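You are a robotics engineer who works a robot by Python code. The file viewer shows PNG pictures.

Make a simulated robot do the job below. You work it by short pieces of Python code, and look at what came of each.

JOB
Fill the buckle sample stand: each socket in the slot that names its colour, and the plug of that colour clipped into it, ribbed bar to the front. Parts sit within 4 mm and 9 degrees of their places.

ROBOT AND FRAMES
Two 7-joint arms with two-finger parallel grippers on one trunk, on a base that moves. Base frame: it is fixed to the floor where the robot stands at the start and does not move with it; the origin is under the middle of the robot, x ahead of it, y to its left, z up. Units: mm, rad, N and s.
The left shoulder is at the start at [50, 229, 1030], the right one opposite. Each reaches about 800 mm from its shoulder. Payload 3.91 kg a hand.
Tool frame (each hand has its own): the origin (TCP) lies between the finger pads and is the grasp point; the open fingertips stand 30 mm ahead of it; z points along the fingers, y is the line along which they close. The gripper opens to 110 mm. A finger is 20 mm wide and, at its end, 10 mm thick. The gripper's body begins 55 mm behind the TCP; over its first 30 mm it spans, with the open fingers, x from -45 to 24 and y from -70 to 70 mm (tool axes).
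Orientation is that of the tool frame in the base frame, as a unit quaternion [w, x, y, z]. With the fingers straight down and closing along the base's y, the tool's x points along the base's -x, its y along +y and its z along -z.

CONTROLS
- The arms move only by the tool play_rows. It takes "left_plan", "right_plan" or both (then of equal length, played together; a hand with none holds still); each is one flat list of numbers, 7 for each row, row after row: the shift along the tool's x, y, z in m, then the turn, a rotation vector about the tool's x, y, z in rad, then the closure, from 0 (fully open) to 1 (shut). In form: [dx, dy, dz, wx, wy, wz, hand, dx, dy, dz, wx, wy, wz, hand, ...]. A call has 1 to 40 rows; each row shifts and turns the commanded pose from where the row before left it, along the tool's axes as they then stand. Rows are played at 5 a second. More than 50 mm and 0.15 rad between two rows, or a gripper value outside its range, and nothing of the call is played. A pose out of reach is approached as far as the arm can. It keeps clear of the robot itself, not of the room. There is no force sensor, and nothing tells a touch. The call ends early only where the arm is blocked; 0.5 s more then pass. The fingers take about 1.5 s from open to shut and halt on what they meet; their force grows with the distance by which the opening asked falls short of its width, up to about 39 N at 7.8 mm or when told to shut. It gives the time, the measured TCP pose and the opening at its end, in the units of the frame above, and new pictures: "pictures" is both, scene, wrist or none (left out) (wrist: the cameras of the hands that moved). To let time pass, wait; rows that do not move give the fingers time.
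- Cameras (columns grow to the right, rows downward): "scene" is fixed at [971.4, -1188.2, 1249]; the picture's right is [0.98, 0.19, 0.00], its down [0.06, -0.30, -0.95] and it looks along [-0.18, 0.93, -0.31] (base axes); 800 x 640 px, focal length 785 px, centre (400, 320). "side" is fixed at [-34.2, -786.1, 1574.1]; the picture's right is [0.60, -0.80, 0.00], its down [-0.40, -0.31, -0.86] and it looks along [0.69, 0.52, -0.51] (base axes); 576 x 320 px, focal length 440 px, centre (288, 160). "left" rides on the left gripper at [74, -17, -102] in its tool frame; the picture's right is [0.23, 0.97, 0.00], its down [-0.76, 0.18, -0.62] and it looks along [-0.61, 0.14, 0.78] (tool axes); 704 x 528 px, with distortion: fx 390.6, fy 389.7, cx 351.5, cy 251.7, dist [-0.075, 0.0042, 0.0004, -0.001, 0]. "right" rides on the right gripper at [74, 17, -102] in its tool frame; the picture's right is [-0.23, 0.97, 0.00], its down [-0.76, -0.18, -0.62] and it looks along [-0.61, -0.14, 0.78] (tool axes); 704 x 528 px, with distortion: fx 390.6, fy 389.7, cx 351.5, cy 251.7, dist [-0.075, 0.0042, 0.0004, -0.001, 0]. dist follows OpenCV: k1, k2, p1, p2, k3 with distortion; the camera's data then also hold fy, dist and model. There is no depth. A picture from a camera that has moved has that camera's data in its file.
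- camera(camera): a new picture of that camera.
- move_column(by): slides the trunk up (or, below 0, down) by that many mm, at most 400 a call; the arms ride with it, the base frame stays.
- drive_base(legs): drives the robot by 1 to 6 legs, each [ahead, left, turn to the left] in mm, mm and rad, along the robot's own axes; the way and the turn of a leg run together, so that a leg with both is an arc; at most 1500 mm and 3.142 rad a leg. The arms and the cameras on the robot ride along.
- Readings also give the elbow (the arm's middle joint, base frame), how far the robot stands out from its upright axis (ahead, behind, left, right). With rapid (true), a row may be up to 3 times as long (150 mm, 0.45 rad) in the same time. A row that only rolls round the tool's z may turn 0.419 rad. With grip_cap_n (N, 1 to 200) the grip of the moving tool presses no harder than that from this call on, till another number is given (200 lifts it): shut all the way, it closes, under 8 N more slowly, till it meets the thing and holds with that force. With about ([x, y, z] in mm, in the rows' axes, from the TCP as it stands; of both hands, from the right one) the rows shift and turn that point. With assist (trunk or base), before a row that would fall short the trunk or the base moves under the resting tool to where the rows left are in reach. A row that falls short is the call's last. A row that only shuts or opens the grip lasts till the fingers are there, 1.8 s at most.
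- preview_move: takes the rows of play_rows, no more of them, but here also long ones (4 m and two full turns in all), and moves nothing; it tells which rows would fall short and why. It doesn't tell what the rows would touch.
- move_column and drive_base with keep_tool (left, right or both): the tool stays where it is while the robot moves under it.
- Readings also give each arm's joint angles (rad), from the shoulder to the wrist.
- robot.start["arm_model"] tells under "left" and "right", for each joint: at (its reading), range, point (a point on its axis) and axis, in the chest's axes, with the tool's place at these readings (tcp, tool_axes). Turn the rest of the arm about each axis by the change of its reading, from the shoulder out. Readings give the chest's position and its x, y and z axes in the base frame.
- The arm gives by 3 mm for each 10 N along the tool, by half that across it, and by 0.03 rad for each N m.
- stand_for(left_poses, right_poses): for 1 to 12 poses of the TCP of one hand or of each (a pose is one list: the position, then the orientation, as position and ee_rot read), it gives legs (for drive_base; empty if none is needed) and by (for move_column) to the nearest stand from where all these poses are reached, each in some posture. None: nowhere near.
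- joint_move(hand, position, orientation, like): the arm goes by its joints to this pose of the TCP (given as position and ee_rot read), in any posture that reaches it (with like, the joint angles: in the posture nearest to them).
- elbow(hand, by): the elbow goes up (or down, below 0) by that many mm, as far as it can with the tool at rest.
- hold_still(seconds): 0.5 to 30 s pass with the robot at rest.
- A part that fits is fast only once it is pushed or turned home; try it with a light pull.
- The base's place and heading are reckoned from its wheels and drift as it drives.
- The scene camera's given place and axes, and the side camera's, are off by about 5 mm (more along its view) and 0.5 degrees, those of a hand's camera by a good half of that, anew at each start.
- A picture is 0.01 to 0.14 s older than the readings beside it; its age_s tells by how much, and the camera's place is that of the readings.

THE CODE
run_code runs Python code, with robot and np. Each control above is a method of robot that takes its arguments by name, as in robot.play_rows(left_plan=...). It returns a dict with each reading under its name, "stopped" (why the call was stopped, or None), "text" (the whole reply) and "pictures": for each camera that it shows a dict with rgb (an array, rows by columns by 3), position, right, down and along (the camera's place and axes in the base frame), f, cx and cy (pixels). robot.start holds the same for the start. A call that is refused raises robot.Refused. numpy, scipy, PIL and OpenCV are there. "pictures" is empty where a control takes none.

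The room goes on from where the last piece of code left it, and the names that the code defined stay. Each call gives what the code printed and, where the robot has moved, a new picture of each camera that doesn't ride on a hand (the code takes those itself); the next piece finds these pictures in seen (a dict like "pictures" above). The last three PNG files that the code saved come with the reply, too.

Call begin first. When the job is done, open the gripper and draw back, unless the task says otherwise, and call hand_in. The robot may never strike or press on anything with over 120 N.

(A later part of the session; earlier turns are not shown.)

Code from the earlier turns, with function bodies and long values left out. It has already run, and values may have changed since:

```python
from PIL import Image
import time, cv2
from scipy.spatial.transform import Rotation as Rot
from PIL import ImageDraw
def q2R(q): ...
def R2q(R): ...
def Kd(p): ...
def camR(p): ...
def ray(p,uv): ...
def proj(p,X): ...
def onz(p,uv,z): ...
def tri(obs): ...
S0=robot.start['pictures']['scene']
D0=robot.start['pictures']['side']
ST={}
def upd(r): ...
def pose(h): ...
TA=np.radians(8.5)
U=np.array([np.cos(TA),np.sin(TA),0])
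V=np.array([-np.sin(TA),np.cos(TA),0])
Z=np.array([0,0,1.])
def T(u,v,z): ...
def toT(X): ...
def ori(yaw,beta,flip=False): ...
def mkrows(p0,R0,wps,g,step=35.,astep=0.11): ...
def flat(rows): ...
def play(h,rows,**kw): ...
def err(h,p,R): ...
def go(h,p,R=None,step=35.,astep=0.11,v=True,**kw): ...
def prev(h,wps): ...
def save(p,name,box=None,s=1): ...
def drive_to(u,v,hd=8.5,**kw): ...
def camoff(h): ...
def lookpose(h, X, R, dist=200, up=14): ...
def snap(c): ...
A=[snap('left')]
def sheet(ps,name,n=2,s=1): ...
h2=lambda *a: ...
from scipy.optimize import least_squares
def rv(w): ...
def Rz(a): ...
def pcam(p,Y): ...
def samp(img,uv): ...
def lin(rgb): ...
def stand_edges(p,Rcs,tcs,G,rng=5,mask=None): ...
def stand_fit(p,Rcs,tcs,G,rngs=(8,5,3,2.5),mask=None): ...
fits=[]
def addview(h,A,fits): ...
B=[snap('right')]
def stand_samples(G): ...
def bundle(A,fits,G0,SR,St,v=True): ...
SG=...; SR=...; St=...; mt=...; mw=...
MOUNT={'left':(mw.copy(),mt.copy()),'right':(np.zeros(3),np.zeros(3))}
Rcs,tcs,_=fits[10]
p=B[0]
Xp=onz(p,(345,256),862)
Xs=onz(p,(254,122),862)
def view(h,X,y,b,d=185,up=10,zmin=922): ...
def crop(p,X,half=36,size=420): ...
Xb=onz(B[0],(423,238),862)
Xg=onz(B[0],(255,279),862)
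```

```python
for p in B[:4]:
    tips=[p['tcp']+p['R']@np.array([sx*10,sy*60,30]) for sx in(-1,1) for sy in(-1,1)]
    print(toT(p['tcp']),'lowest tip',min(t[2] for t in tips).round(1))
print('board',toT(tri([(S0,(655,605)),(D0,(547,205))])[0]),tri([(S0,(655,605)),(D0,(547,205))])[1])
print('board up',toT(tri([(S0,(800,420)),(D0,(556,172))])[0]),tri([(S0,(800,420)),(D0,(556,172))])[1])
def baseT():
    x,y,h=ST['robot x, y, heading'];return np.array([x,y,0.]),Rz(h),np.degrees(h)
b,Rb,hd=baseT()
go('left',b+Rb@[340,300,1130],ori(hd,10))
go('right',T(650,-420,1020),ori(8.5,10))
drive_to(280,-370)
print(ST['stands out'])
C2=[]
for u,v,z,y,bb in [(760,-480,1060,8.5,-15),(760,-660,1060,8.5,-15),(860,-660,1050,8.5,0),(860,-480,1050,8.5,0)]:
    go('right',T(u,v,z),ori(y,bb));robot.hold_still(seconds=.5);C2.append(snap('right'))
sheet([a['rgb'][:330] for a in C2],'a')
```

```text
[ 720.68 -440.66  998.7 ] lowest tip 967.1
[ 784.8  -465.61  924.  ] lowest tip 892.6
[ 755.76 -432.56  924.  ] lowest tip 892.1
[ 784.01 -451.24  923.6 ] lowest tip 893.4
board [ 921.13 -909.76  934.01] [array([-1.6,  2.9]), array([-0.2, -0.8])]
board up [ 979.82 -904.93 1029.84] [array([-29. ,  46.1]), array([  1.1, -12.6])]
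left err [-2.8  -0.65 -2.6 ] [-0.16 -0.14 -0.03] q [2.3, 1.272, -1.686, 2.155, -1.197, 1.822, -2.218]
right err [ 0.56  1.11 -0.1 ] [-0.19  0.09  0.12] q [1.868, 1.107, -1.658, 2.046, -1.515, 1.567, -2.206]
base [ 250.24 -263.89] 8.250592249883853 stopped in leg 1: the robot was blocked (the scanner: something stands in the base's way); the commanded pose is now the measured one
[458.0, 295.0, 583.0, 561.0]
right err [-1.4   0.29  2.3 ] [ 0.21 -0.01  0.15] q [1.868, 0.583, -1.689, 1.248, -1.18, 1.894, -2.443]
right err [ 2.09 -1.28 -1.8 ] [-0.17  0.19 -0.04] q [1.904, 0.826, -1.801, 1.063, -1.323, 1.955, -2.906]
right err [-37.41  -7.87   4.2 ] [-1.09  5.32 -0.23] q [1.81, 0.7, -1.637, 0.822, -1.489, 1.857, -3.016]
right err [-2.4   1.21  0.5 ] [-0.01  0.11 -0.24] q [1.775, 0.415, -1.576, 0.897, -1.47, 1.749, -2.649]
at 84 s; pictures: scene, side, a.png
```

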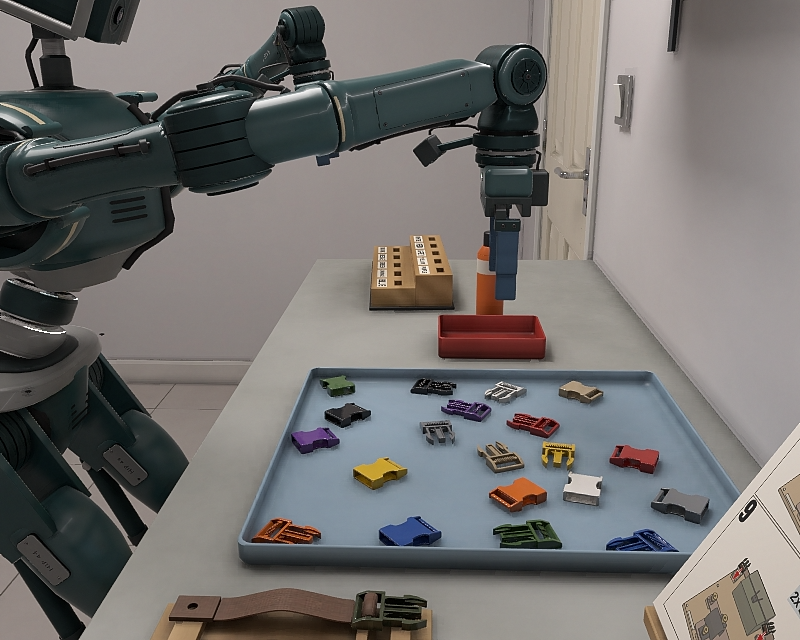

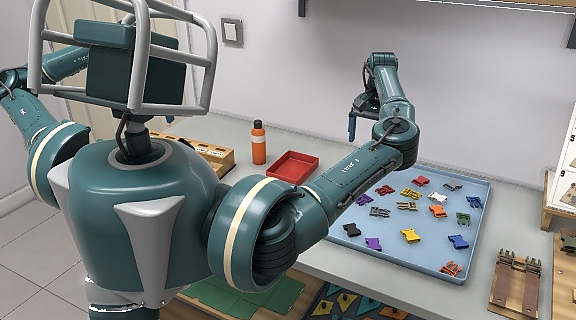

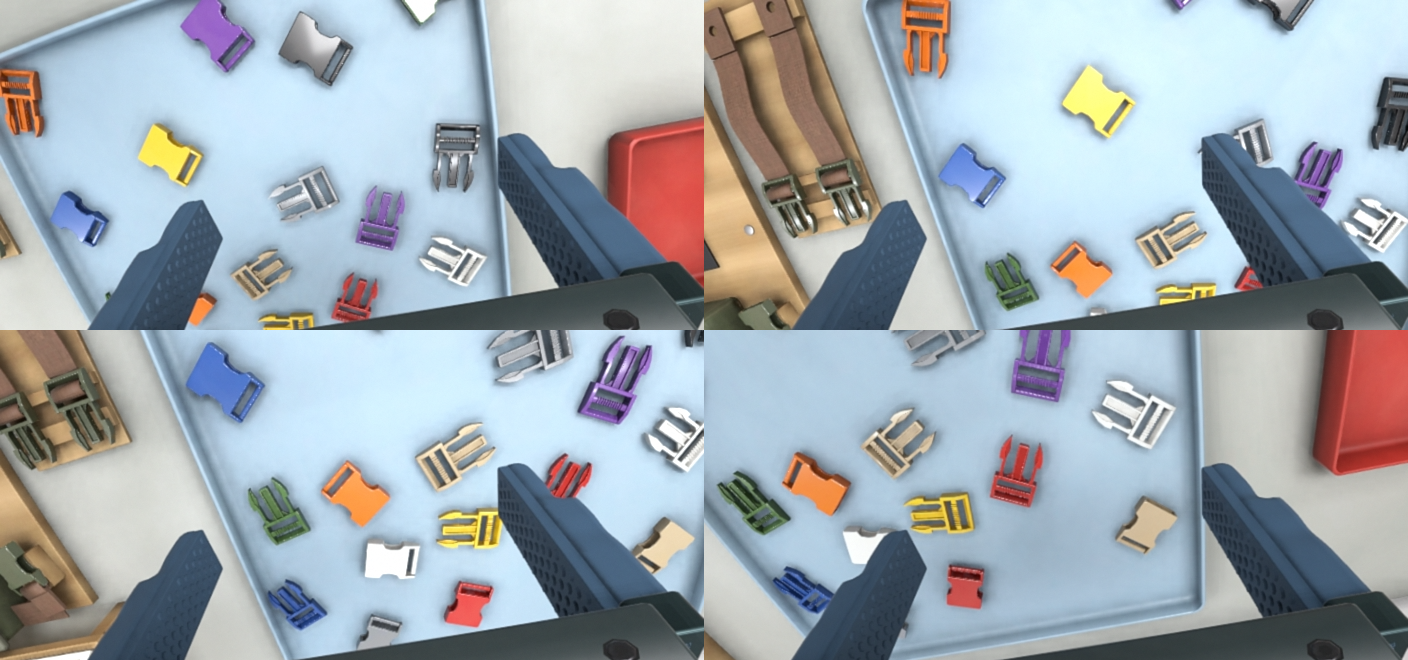

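```python
def ortho(p,u0,u1,v0,v1,z,s=2.):
    # image: up=+u, left=+v
    uu,vv=np.meshgrid(np.arange(u1,u0,-1/s),np.arange(v1,v0,-1/s),indexing='ij')
    X=uu[...,None]*U+vv[...,None]*V+z*Z
    Y=(X-p['position'])@camR(p);uv=pcam(p,Y).astype(np.float32)
    im=cv2.remap(p['rgb'],uv[...,0],uv[...,1],cv2.INTER_CUBIC)
    return im,uv,Y
def gmask(p):
    m=np.ones((528,704),np.uint8)
    cv2.fillPoly(m,[np.array([(0,372),(50,345),(80,342),(128,262),(185,194),(208,196),(228,238),(186,338),(556,283),(493,186),(493,132),(525,128),(556,162),(582,163),(650,255),(703,275),(703,527),(0,527)])],0)
    return m
def mosaic(ps,u0,u1,v0,v1,z,s=2.):
    best=None
    for p in ps:
        im,uv,Y=ortho(p,u0,u1,v0,v1,z,s)
        ok=cv2.remap(gmask(p),uv[...,0],uv[...,1],cv2.INTER_NEAREST)>0
        d=np.where(ok&(Y[...,2]>0)&(np.hypot(Y[...,0],Y[...,1])<1.3*Y[...,2]),np.linalg.norm(Y,axis=-1),1e9)
        if best is None: best=d;out=im.copy()
        else:
            k=d<best;out[k]=im[k];best=np.minimum(best,d)
    out[best>1e8]=0
    im=Image.fromarray(out);dr=ImageDraw.Draw(im)
    for u in range(int(np.ceil(u0/50)*50),int(u1),50): dr.line([(0,(u1-u)*s),(12,(u1-u)*s)],fill='red');dr.text((14,(u1-u)*s-5),str(u),fill='red')
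    for v in range(int(np.ceil(v0/50)*50),int(v1),50): dr.line([((v1-v)*s,0),((v1-v)*s,12)],fill='red');dr.text(((v1-v)*s-10,14),str(v),fill='red')
    return np.array(im)
save(mosaic(C2+[B[0]],600,1080,-800,-340,864,2.5),'a')
```

```text
at 84 s; pictures: a.png
```

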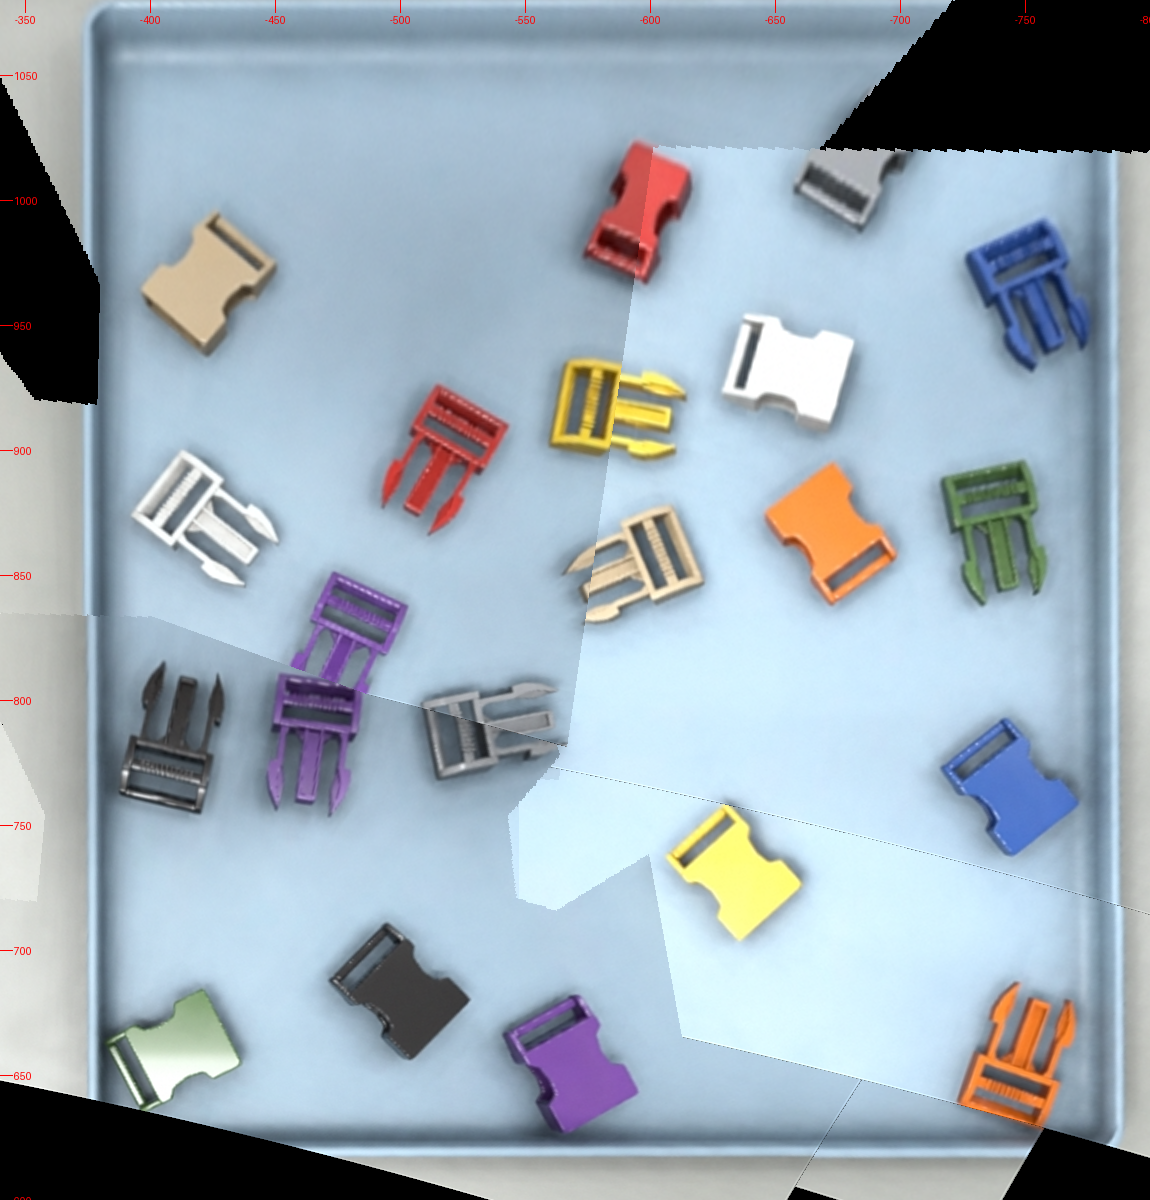

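```python
O=np.zeros(3)
def T(u,v,z): return O+u*U+v*V+z*Z
def toT(X): X=np.array(X,float)-O; return np.stack([X@U,X@V,X@Z],-1)
ST_T=toT(St).copy(); ST_A=np.degrees(Rot.from_matrix(SR).as_rotvec()[2]-TA)
def anchor(SRn,Stn):
    global O,U,V,TA,SR,St
    a=np.arctan2(SRn[1,0],SRn[0,0]);old=toT(Stn)-ST_T;da=np.degrees(a-TA)-ST_A
    TA=a-np.radians(ST_A);U=Rz(TA)[:,0];V=Rz(TA)[:,1]
    O=Stn-ST_T[0]*U-ST_T[1]*V;O[2]=0
    SR=Rz(a);St=T(*ST_T);print('anchor shift',old,round(da,2))
def ta(): return np.degrees(TA)
def drive_to(u,v,hd=0.,**kw):
    x,y,h=ST['robot x, y, heading']
    d=T(u,v,0)[:2]-np.array([x,y]);c,s=np.cos(h),np.sin(h)
    a,l=c*d[0]+s*d[1],-s*d[0]+c*d[1];dh=TA+np.radians(hd)-h
    legs=[[float(a),float(l),0.]] if np.hypot(a,l)>2 else []
    if abs(dh)>0.015: legs.append([0.,0.,float(dh)])
    if not legs: return
    r=upd(robot.drive_base(legs=legs,**kw))
    x,y,h=ST['robot x, y, heading'];print('base',toT([x,y,0])[:2],round(np.degrees(h-TA),1),r['stopped'])
    if r['stopped']: raise RuntimeError(r['stopped'])
    return r
go('right',T(620,-500,1100),ori(8.5,10))
drive_to(200,-264);drive_to(200,280)
A2=[];fits2=[]
C=T(745,104,905)
R=ori(ta(),0);go('right',lookpose('right',C,R,300),R);robot.hold_still(seconds=.5)
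a=snap('right');Rc=camR(a)
P,N,_=stand_samples(SG)
def dots(p,uv,col=(255,0,0),box=None,s=2,im=None):
    if im is None:
        im=Image.fromarray(p['rgb'])
        if box: im=im.crop(box)
        im=im.resize((int(im.width*s),int(im.height*s)),Image.BICUBIC)
    dr=ImageDraw.Draw(im);o=np.array(box[:2]) if box else 0
    for x,y in (np.array(uv)-o+.5)*s-.5: dr.ellipse([x-1,y-1,x+1,y+1],fill=col)
    return im
dots(a,proj(a,P@SR.T+St),box=(0,0,704,340)).save('a.png')
```

```text
right err [ 2.11 -1.43 -0.9 ] [ 0.08 -0.24  0.03] q [1.918, 1.077, -1.398, 2.157, -1.321, 1.789, -2.03]
base [ 203.22 -264.64] -0.2 None
base [196.66 286.18] -0.4 None
right err [-0.71 -0.58  0.41] [-0.16  0.56 -0.01] q [1.819, 0.62, -1.506, 1.508, -1.374, 1.796, -2.231]
at 94 s; pictures: scene, side, a.png
```

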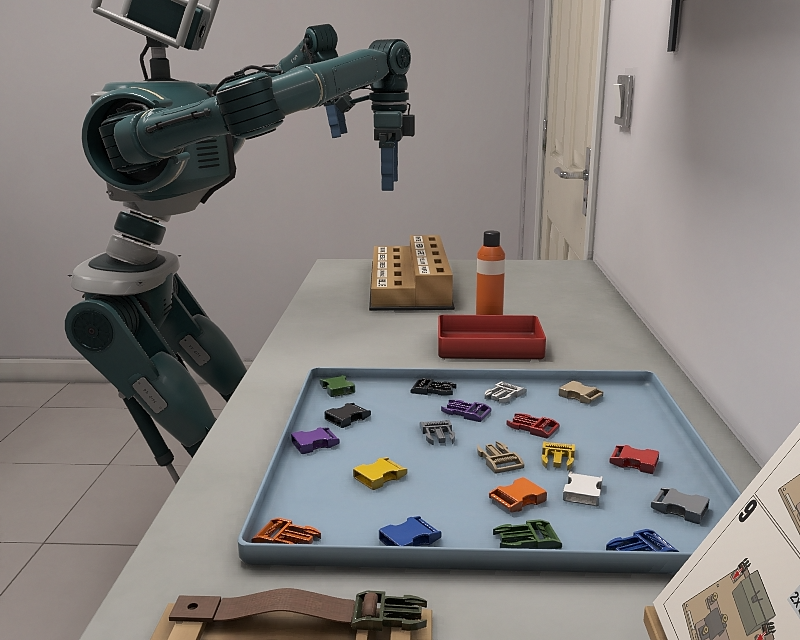

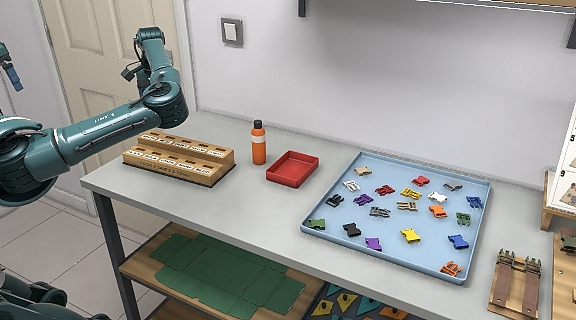

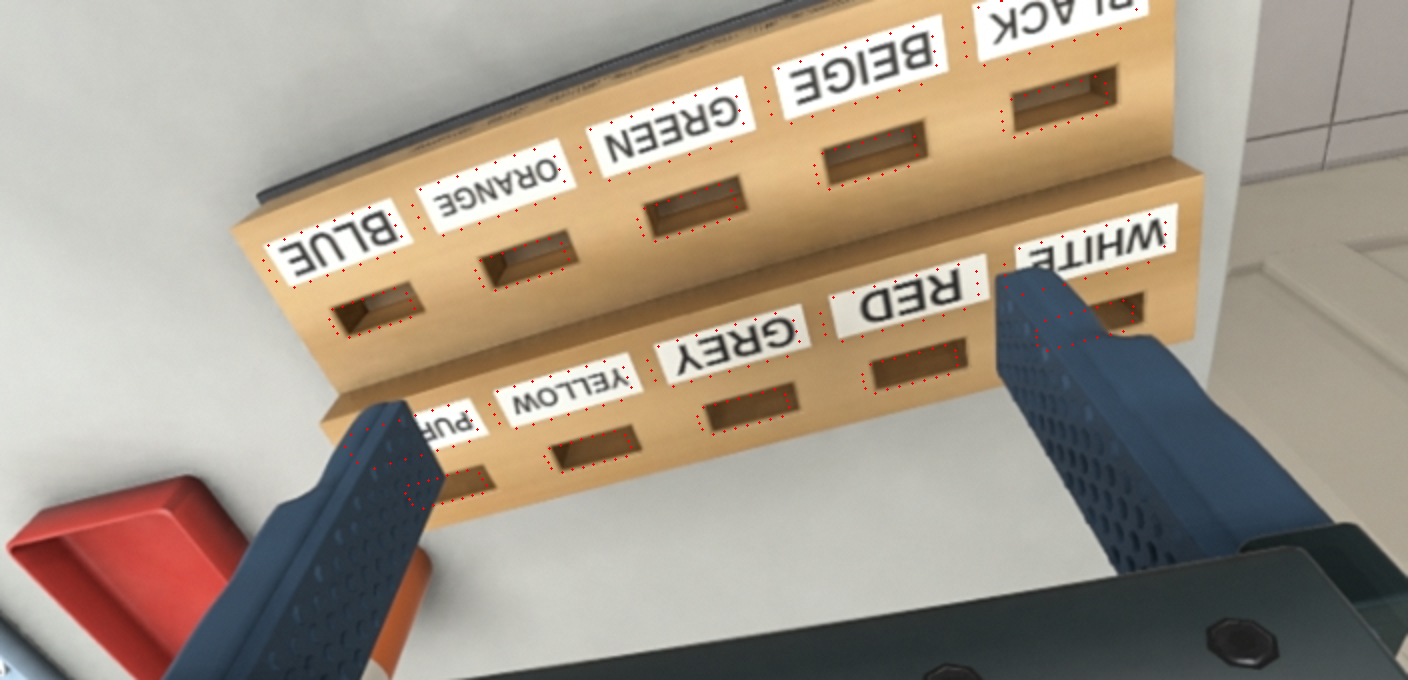

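```python
addview('right',A2,fits2)
def trygo(h,p,R,via=[]):
    t=prev(h,via+[(p,R)])['text']
    if 'every row' not in t: print('NO',toT(p),t[:160]);return False
    for w in via: go(h,*w,v=False)
    go(h,p,R);return True
for y,b,d in [(4,-15,220),(4,20,240),(30,0,380),(-45,0,260),(-90,0,240),(-135,-10,260),(-176,-20,240),(-176,-40,200),(-176,-55,210),(-176,-40,340)]:
    R=ori(ta()+y,b);pp=lookpose('right',C,R,d,12)
    if pp[2]<975: pp[2]=975
    if trygo('right',pp,R): addview('right',A2,fits2)
sheet([a['rgb'][:340] for a in A2[1:]],'a',3,.66)
```

```text
358 0.12020533557863355
right err [-1.68  0.19  0.41] [ 0.19 -0.3   0.1 ] q [1.676, 0.401, -1.574, 1.016, -1.37, 1.869, -2.576]
323 0.16359101074471372
right err [ 1.58  0.68 -1.85] [-0.03 -0.63 -0.04] q [1.684, 0.85, -1.555, 1.974, -1.775, 1.461, -2.082]
330 0.1226895754532885
right err [ 1.28 -0.68  1.35] [0.22 0.08 0.04] q [1.963, 0.74, -1.475, 1.573, -1.26, 1.92, -2.77]
382 0.0580983663909002
right err [ 0.18  0.76 -2.74] [-0.18  0.18 -0.22] q [1.857, 0.529, -1.717, 1.429, -1.325, 1.611, -1.475]
300 0.12367907236682366
right err [0.2  0.07 1.98] [0.07 0.09 0.26] q [1.859, 0.468, -1.794, 1.299, -1.297, 1.555, -0.782]
281 0.13734469079927167
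right err [-0.33  0.16 -0.73] [ 0.09 -0.23 -0.07] q [1.915, 0.592, -1.813, 1.377, -1.279, 1.403, -0.038]
349 0.13924871788691287
right err [-0.29 -0.2   0.03] [-0.09 -0.05 -0.04] q [2.007, 0.707, -1.941, 1.719, -1.536, 1.232, 0.922]
330 0.14237064832856092
right err [ 0.1  -0.98  0.8 ] [-0.2   0.34  0.03] q [1.951, 0.843, -2.056, 2.098, -2.161, 1.052, 1.395]
335 0.12920830956243248
right err [-3.04 -0.36  1.6 ] [ 0.08 -0.23 -0.18] q [1.845, 0.935, -2.068, 2.304, -2.669, 1.147, 1.665]
332 0.09114469164792133
right err [ 3.25 -0.88 -1.15] [ 0.32 -0.08  0.07] q [2.246, 0.941, -1.92, 2.135, -1.765, 1.22, 1.168]
354 0.08535576493804937
at 116 s; pictures: scene, side, a.png
```

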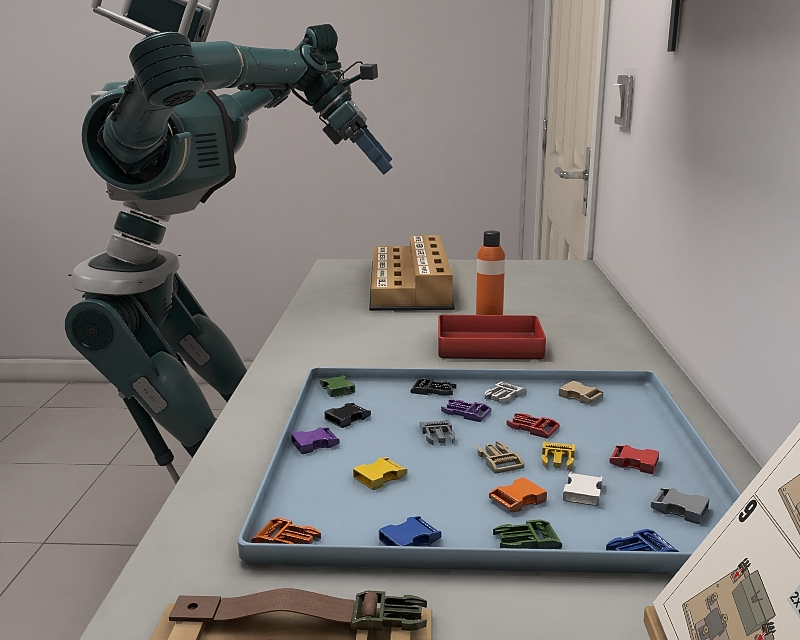

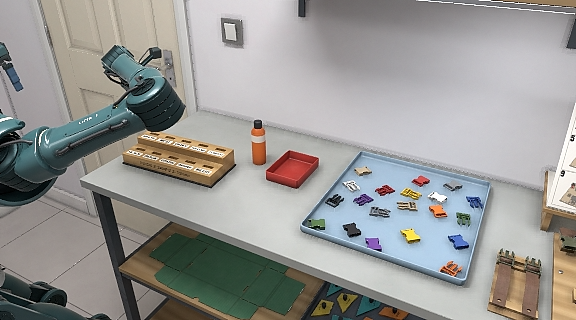

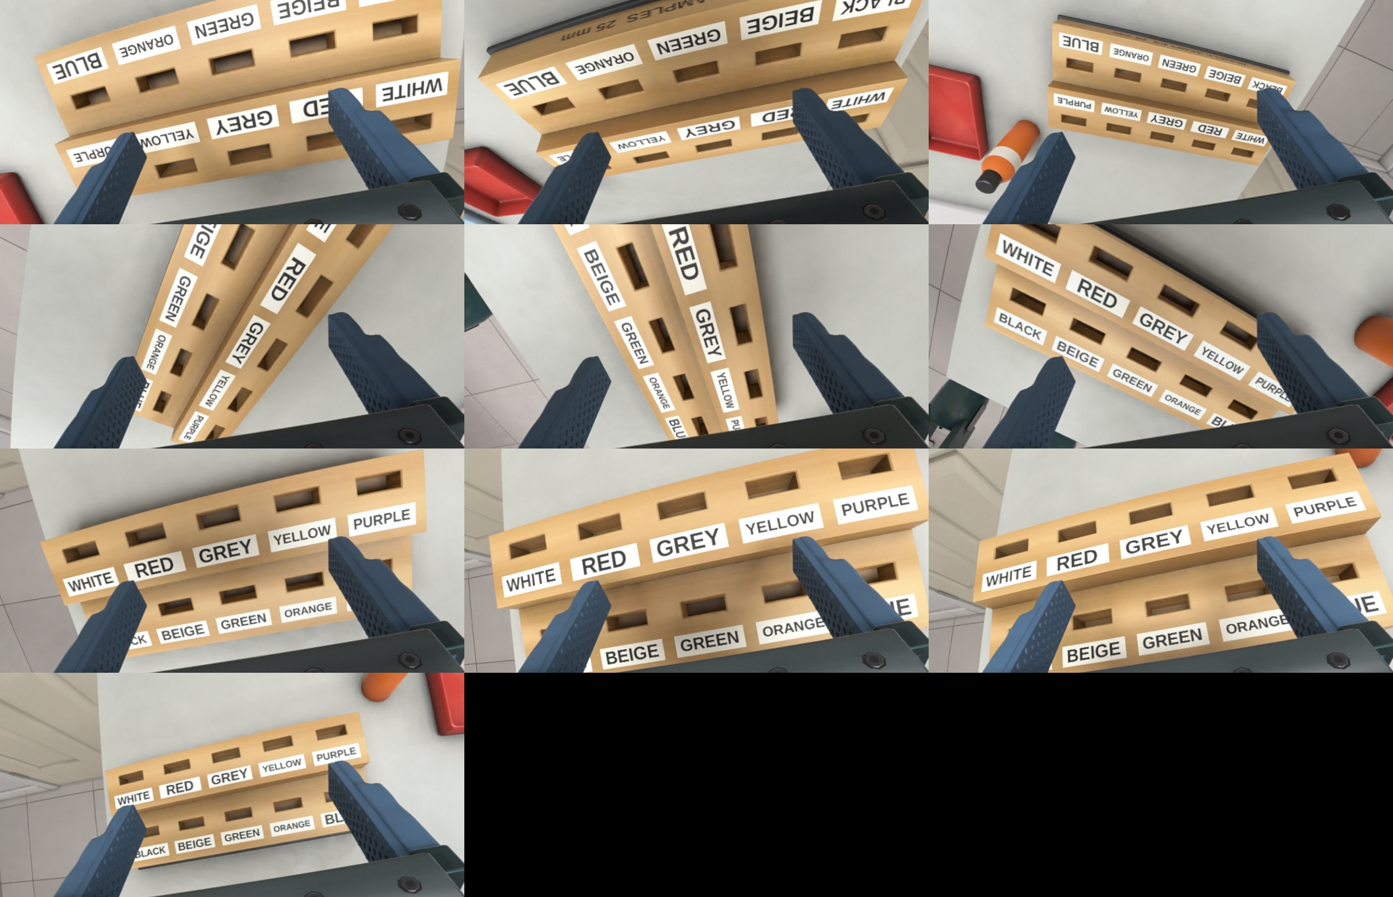

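```python
SG_L=SG.copy();SR2,St2,SG2=SR.copy(),St.copy(),SG.copy()
for it in range(2):
    SG2,SR2,St2,mw,mt=bundle(A2,fits2,SG2,SR2,St2,it==1);print(SG2,toT(St2),np.degrees(Rot.from_matrix(SR2).as_rotvec()),np.degrees(mw),mt)
    for a,ft in zip(A2,fits2):
        ft[0],ft[1],ft[2],m=stand_fit(a,ft[0],ft[1],SG2,(3,2.5));print(len(ft[2][0]),round(m,2),end='; ')
    print()
MOUNT['right']=(mw.copy(),mt.copy())
NOM={}
for h,ps in (('left',A),('right',A2+B+C2)):
    t=np.array([(a['position']-a['tcp'])@a['R'] for a in ps]);Rm=Rot.from_matrix([a['R'].T@camR(a) for a in ps]).mean().as_matrix()
    print(h,t.mean(0),t.std(0),Rm.T);NOM[h]=(Rm,t.mean(0))
def fix(p):
    """corrected camera pose, and TCP pose derived from the camera reading"""
    if 'raw' not in p: p['raw']=(np.array(p['position']),camR(p))
    h=p['hand'];pos,Rc=p['raw'];Rm,tm=NOM[h];mw,mt=MOUNT[h]
    p['Rt']=Rc@Rm.T;p['pt']=pos-p['Rt']@tm
    R2=Rc@rv(mw);p['position']=pos+Rc@mt;p['right'],p['down'],p['along']=R2.T
    return p
def camtool(h):
    Rm,tm=NOM[h];mw,mt=MOUNT[h];return Rm@rv(mw),tm+Rm@mt
Rct,tct=camtool('right');print(tct)
a=A2[3];g=a['gap']/2
P=np.array([[sx*10,sy*g,z] for sx in(-1,1) for sy in(-1,1) for z in np.arange(-50,31,5)]+[[x,sy*(g+t),30] for x in np.arange(-10,11,5) for sy in (-1,1) for t in (0,10)])
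dots(a,pcam(a,(P-tct)@Rct),box=(100,110,640,360),s=2.6).save('a.png')
```

```text
[ 63.86  71.84  22.    34.63  12.62 -27.8   54.13  17.19   1.22] [708.46 108.05 898.09] [-0.04  0.03 12.75] [ 0.07  0.21 -0.17] [ 0.77 -0.61  3.34]
358 0.07; 323 0.09; 330 0.12; 381 0.06; 300 0.07; 280 0.09; 348 0.09; 330 0.1; 336 0.1; 332 0.11; 354 0.08; 
[ 0.21 -0.15 -0.32] [ 0.   -0.05  0.02]
[-0.54 -0.69 -0.14] [ 0.07 -0.08 -0.04]
[0.46 0.27 0.12] [-0.06  0.05 -0.03]
[-0.26  0.21  0.18] [ 0.02  0.08 -0.01]
[ 0.32 -0.07  0.16] [-0.07  0.04 -0.05]
[-0.04  0.04  0.14] [ 0.02  0.03 -0.04]
[ 0.79  0.26 -0.29] [0.11 0.06 0.06]
[ 0.13 -0.1  -0.34] [ 0.03 -0.02  0.02]
[-0.27 -0.04  0.07] [-0.02 -0.03  0.06]
[-0.14  0.46  0.42] [ 0.02 -0.08 -0.01]
[-0.65 -0.19  0.  ] [-0.13  0.02  0.  ]
[ 63.86  71.84  22.    34.63  12.62 -27.8   54.13  17.19   1.23] [708.47 108.05 898.09] [-0.04  0.03 12.75] [ 0.07  0.21 -0.17] [ 0.77 -0.61  3.35]
358 0.07; 323 0.09; 330 0.12; 381 0.06; 300 0.07; 280 0.09; 348 0.09; 330 0.1; 336 0.1; 332 0.11; 354 0.08; 
left [  74.15  -16.47 -102.67] [0.99 0.84 0.93] [[ 0.23  0.97 -0.  ]
 [-0.76  0.18 -0.62]
 [-0.61  0.14  0.78]]
right [  73.78   17.56 -101.52] [1.46 1.84 0.93] [[-0.23  0.97 -0.  ]
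 [-0.76 -0.18 -0.62]
 [-0.61 -0.14  0.78]]
[ 72.04  17.95 -98.53]
at 116 s; pictures: a.png
```

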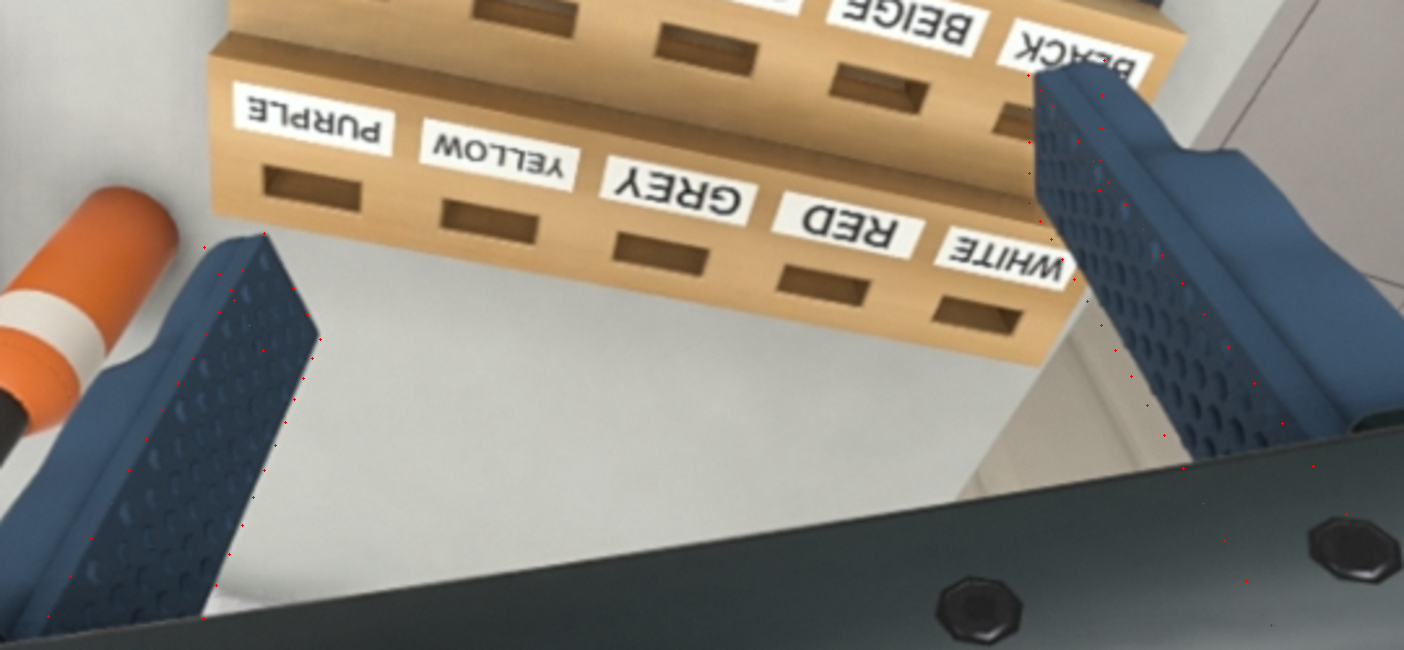

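```python
SG=SG2*64/63.86
# refit poses with fixed geometry and solve mount again
def mountfit(A,fits):
    def res(x):
        R_=Rz(x[0])@SR2;t_=St2+x[1:4];mw=x[4:7];mt=x[7:10];out=[]
        for a,(Rcs,tcs,_) in zip(A,fits):
            Rc=R_@Rcs.T;pc=t_-Rc@tcs
            out+= [(pc-a['position']-camR(a)@mt)/.35,Rot.from_matrix((camR(a)@rv(mw)).T@Rc).as_rotvec()/.001]
        return np.concatenate(out)
    s=least_squares(res,np.zeros(10));print('rms',np.sqrt(np.mean(s.fun**2)));x=s.x
    return Rz(x[0])@SR2,St2+x[1:4],x[4:7],x[7:10]
for a,ft in zip(A2,fits2): ft[0],ft[1],ft[2],m=stand_fit(a,ft[0],ft[1],SG,(3,2.5))
SRn,Stn,mw,mt=mountfit(A2,fits2);print(toT(Stn),np.degrees(mw),mt);MOUNT['right']=(mw,mt)
t=np.array([(a['position']-a['tcp'])@a['R'] for a in A2+B+C2]);print(np.median(t,0))
NOM['right']=(NOM['right'][0],np.array([74,17.,-102]));NOM['left']=(NOM['left'][0],np.array([74,-17.,-102]))
ST_T[2]=Stn[2];anchor(SRn,Stn)
Rct,tct=camtool('right');print(tct)
for p in B+C2: fix(p)
def rect(p,c,ang,z,hx=36,hy=26,s=10):
    """view on plane z: image x along the part's axis (angle ang, base frame)"""
    xx,yy=np.meshgrid(np.arange(-hx,hx,1/s),np.arange(hy,-hy,-1/s))
    Rr=Rz(np.radians(ang));X=np.array([c[0],c[1],z])+xx[...,None]*Rr[:,0]+yy[...,None]*Rr[:,1]
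    uv=pcam(p,(X-p['position'])@camR(p)).astype(np.float32)
    im=Image.fromarray(cv2.remap(p['rgb'],uv[...,0],uv[...,1],cv2.INTER_CUBIC));dr=ImageDraw.Draw(im)
    for x in range(-hx//5*5+5,hx,5): dr.line([((x+hx)*s,0),((x+hx)*s,8)],fill='red');dr.text(((x+hx)*s-6,10),str(x),fill='red')
    for y in range(-hy//5*5+5,hy,5): dr.line([(0,(hy-y)*s),(8,(hy-y)*s)],fill='red');dr.text((10,(hy-y)*s-5),str(y),fill='red')
    return np.array(im)
sheet([rect(p,Xs,8.5+41,866) for p in (B[0],B[4],B[5],B[6])],'a')
sheet([rect(p,Xb,8.5-7,866) for p in (B[0],B[1],B[2],B[3])],'b')
```

```text
rms 1.140599657080011
[708.4  108.02 898.13] [ 0.11  0.17 -0.16] [ 0.9  -0.26  2.79]
[  73.7    17.89 -101.55]
anchor shift [-0.73  4.43  0.  ] 0.31
[ 72.3   17.53 -99.66]
at 116 s; pictures: a.png, b.png
```

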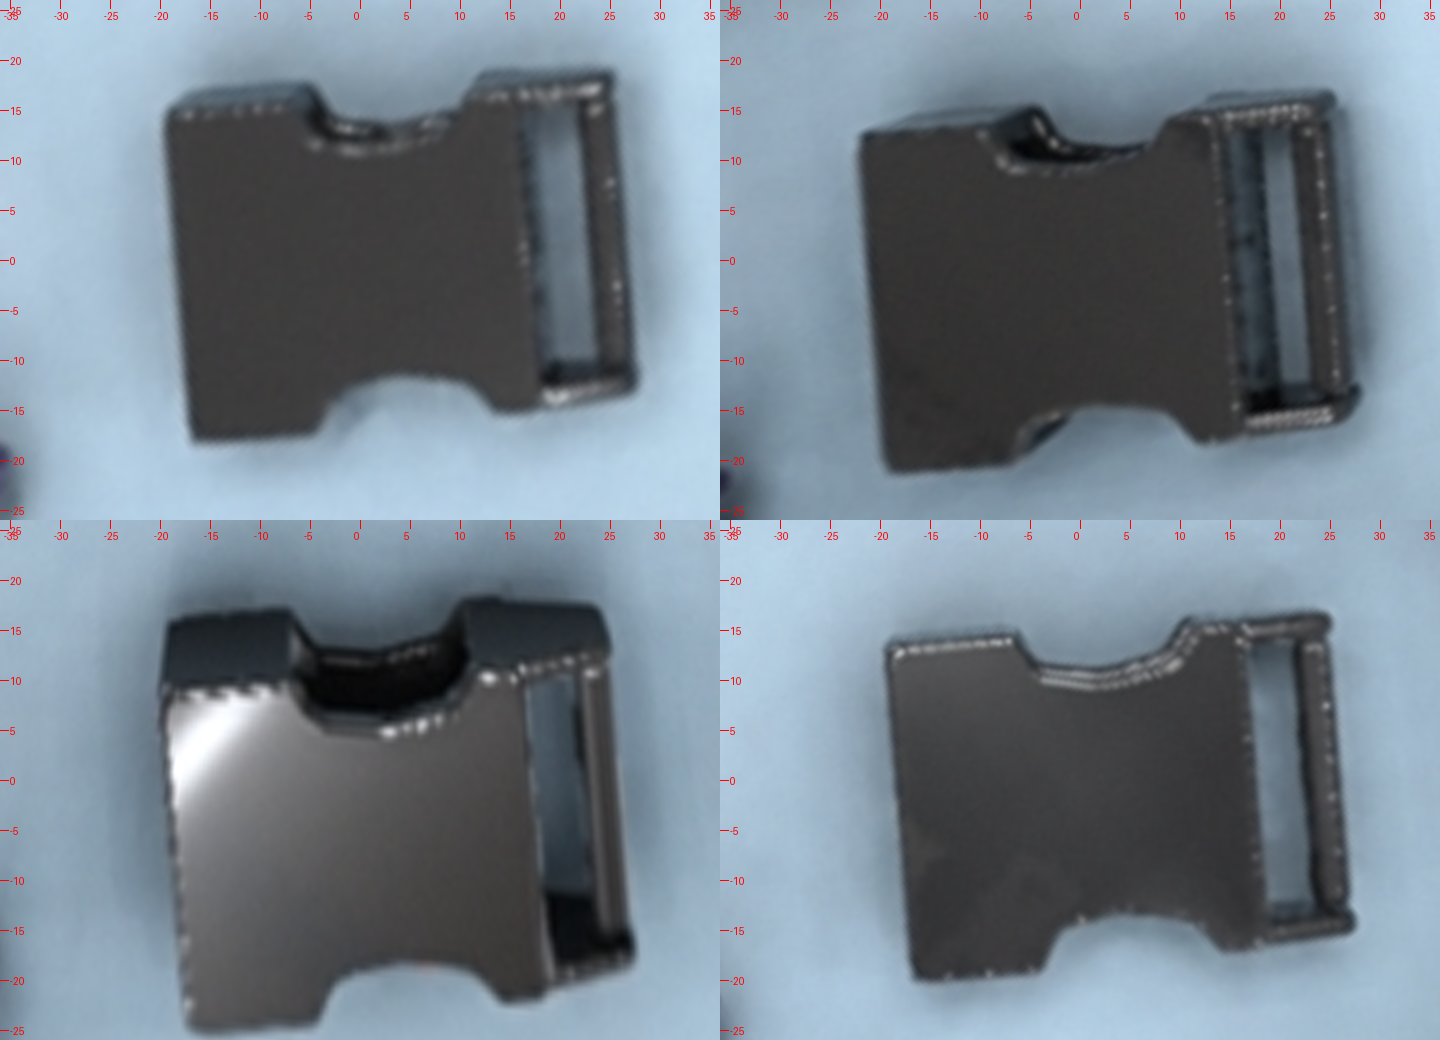

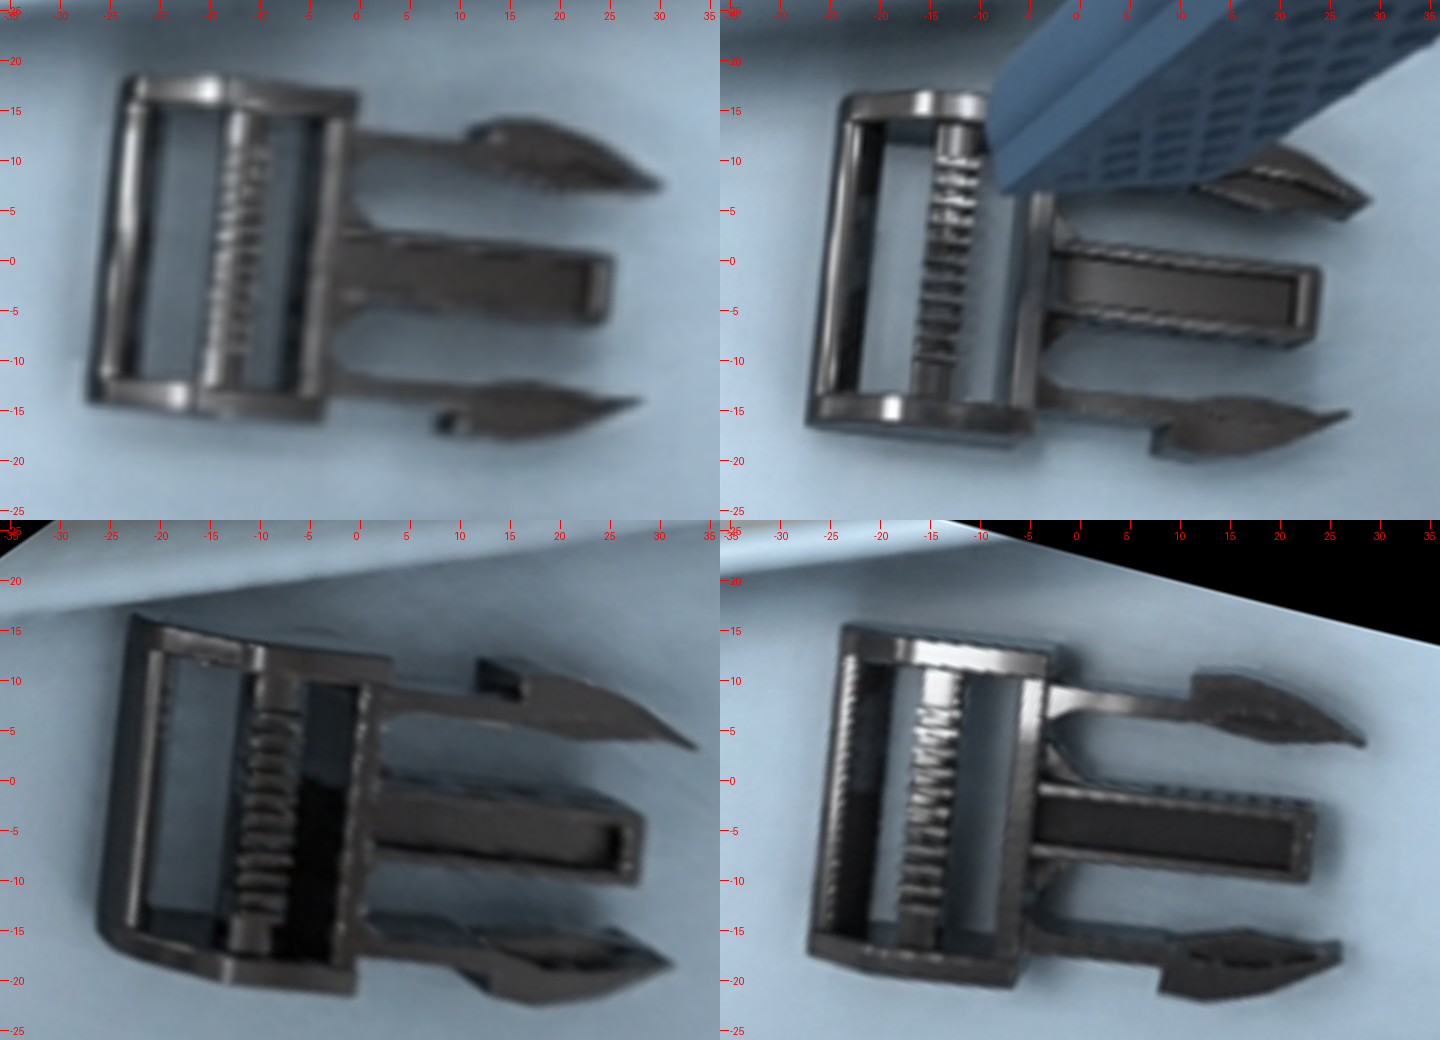

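```python
def unrect(p,c,ang,z,px,k,hx=36,hy=26,s=10):
    x=(px[0]-(k%2)*2*hx*s)/s-hx;y=hy-(px[1]-(k//2)*2*hy*s)/s
    Rr=Rz(np.radians(ang));return proj(p,np.array([c[0],c[1],z])+x*Rr[:,0]+y*Rr[:,1])
def trir(ps,c,ang,pts):
    X,e=tri([(p,unrect(p,c,ang,866,q,k)) for k,(p,q) in enumerate(zip(ps,pts)) if q])
    return np.r_[((X-c)@Rz(np.radians(ang)))[:2],X[2]].round(1),np.abs(e).max()
ps=(B[0],B[4],B[5],B[6])
for n,pts in dict(mouthR=[(192,441),(888,473),(187,1030),(915,980)],mouthL=[(166,115),(860,133),(162,697),(888,652)],notchR=[(318,433),(1012,463),(320,1022),(1042,970)],
   bodyendR=[(543,402),(1243,430),(555,992),(1265,940)],barR=[(625,380),(1338,410),(620,960),(1340,922)],botL=[(185,93),(905,112),(168,622),None],botnotch=[(310,83),(1037,105),(290,608),None]).items(): print(n,*trir(ps,Xs,49.5,pts))
ps=(B[0],B[1],B[2],B[3])
for n,pts in dict(tipL=[(662,185),(1372,201),(698,748),(1366,744)],tipR=[(641,401),(1350,413),(675,965),(1341,962)],guideR=[(606,323),(1315,340),(638,885),(1308,882)],shR=[(325,421),(1033,432),(355,996),(1012,988)],
   shL=[(358,92),None,(391,658),(1048,652)],endR=[(87,402),(808,424),(103,940),(808,952)],ribR=[(222,360),(935,367),(252,925),(921,915)],peakR=[(196,398),(905,408),(232,970),(893,968)]).items(): print(n,*trir(ps,Xb,1.5,pts))
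```

```text
mouthR [-16.  -17.9 872.1] 2.5
mouthL [-18.5  14.1 872.3] 2.5
notchR [ -3.6 -16.8 872.7] 2.4
bodyendR [ 18.4 -13.9 872.5] 2.4
barR [ 26.  -13.1 869.4] 2.8
botL [-18.6  15.2 864.4] 1.9
botnotch [ -6.2  15.7 862.8] 1.9
tipL [ 27.9   5.3 871.1] 2.3
tipR [ 25.5 -15.5 871.5] 2.2
guideR [ 22.4  -8.1 870.9] 2.2
shR [ -5.8 -17.6 872.8] 2.1
shL [ -2.4  14.6 873.2] 2.8
endR [-27.  -15.7 867.2] 2.5
ribR [-15.  -11.3 871.5] 2.0
peakR [-17.7 -15.5 872.4] 3.2
at 116 s; pictures: none, as the robot has not moved
```

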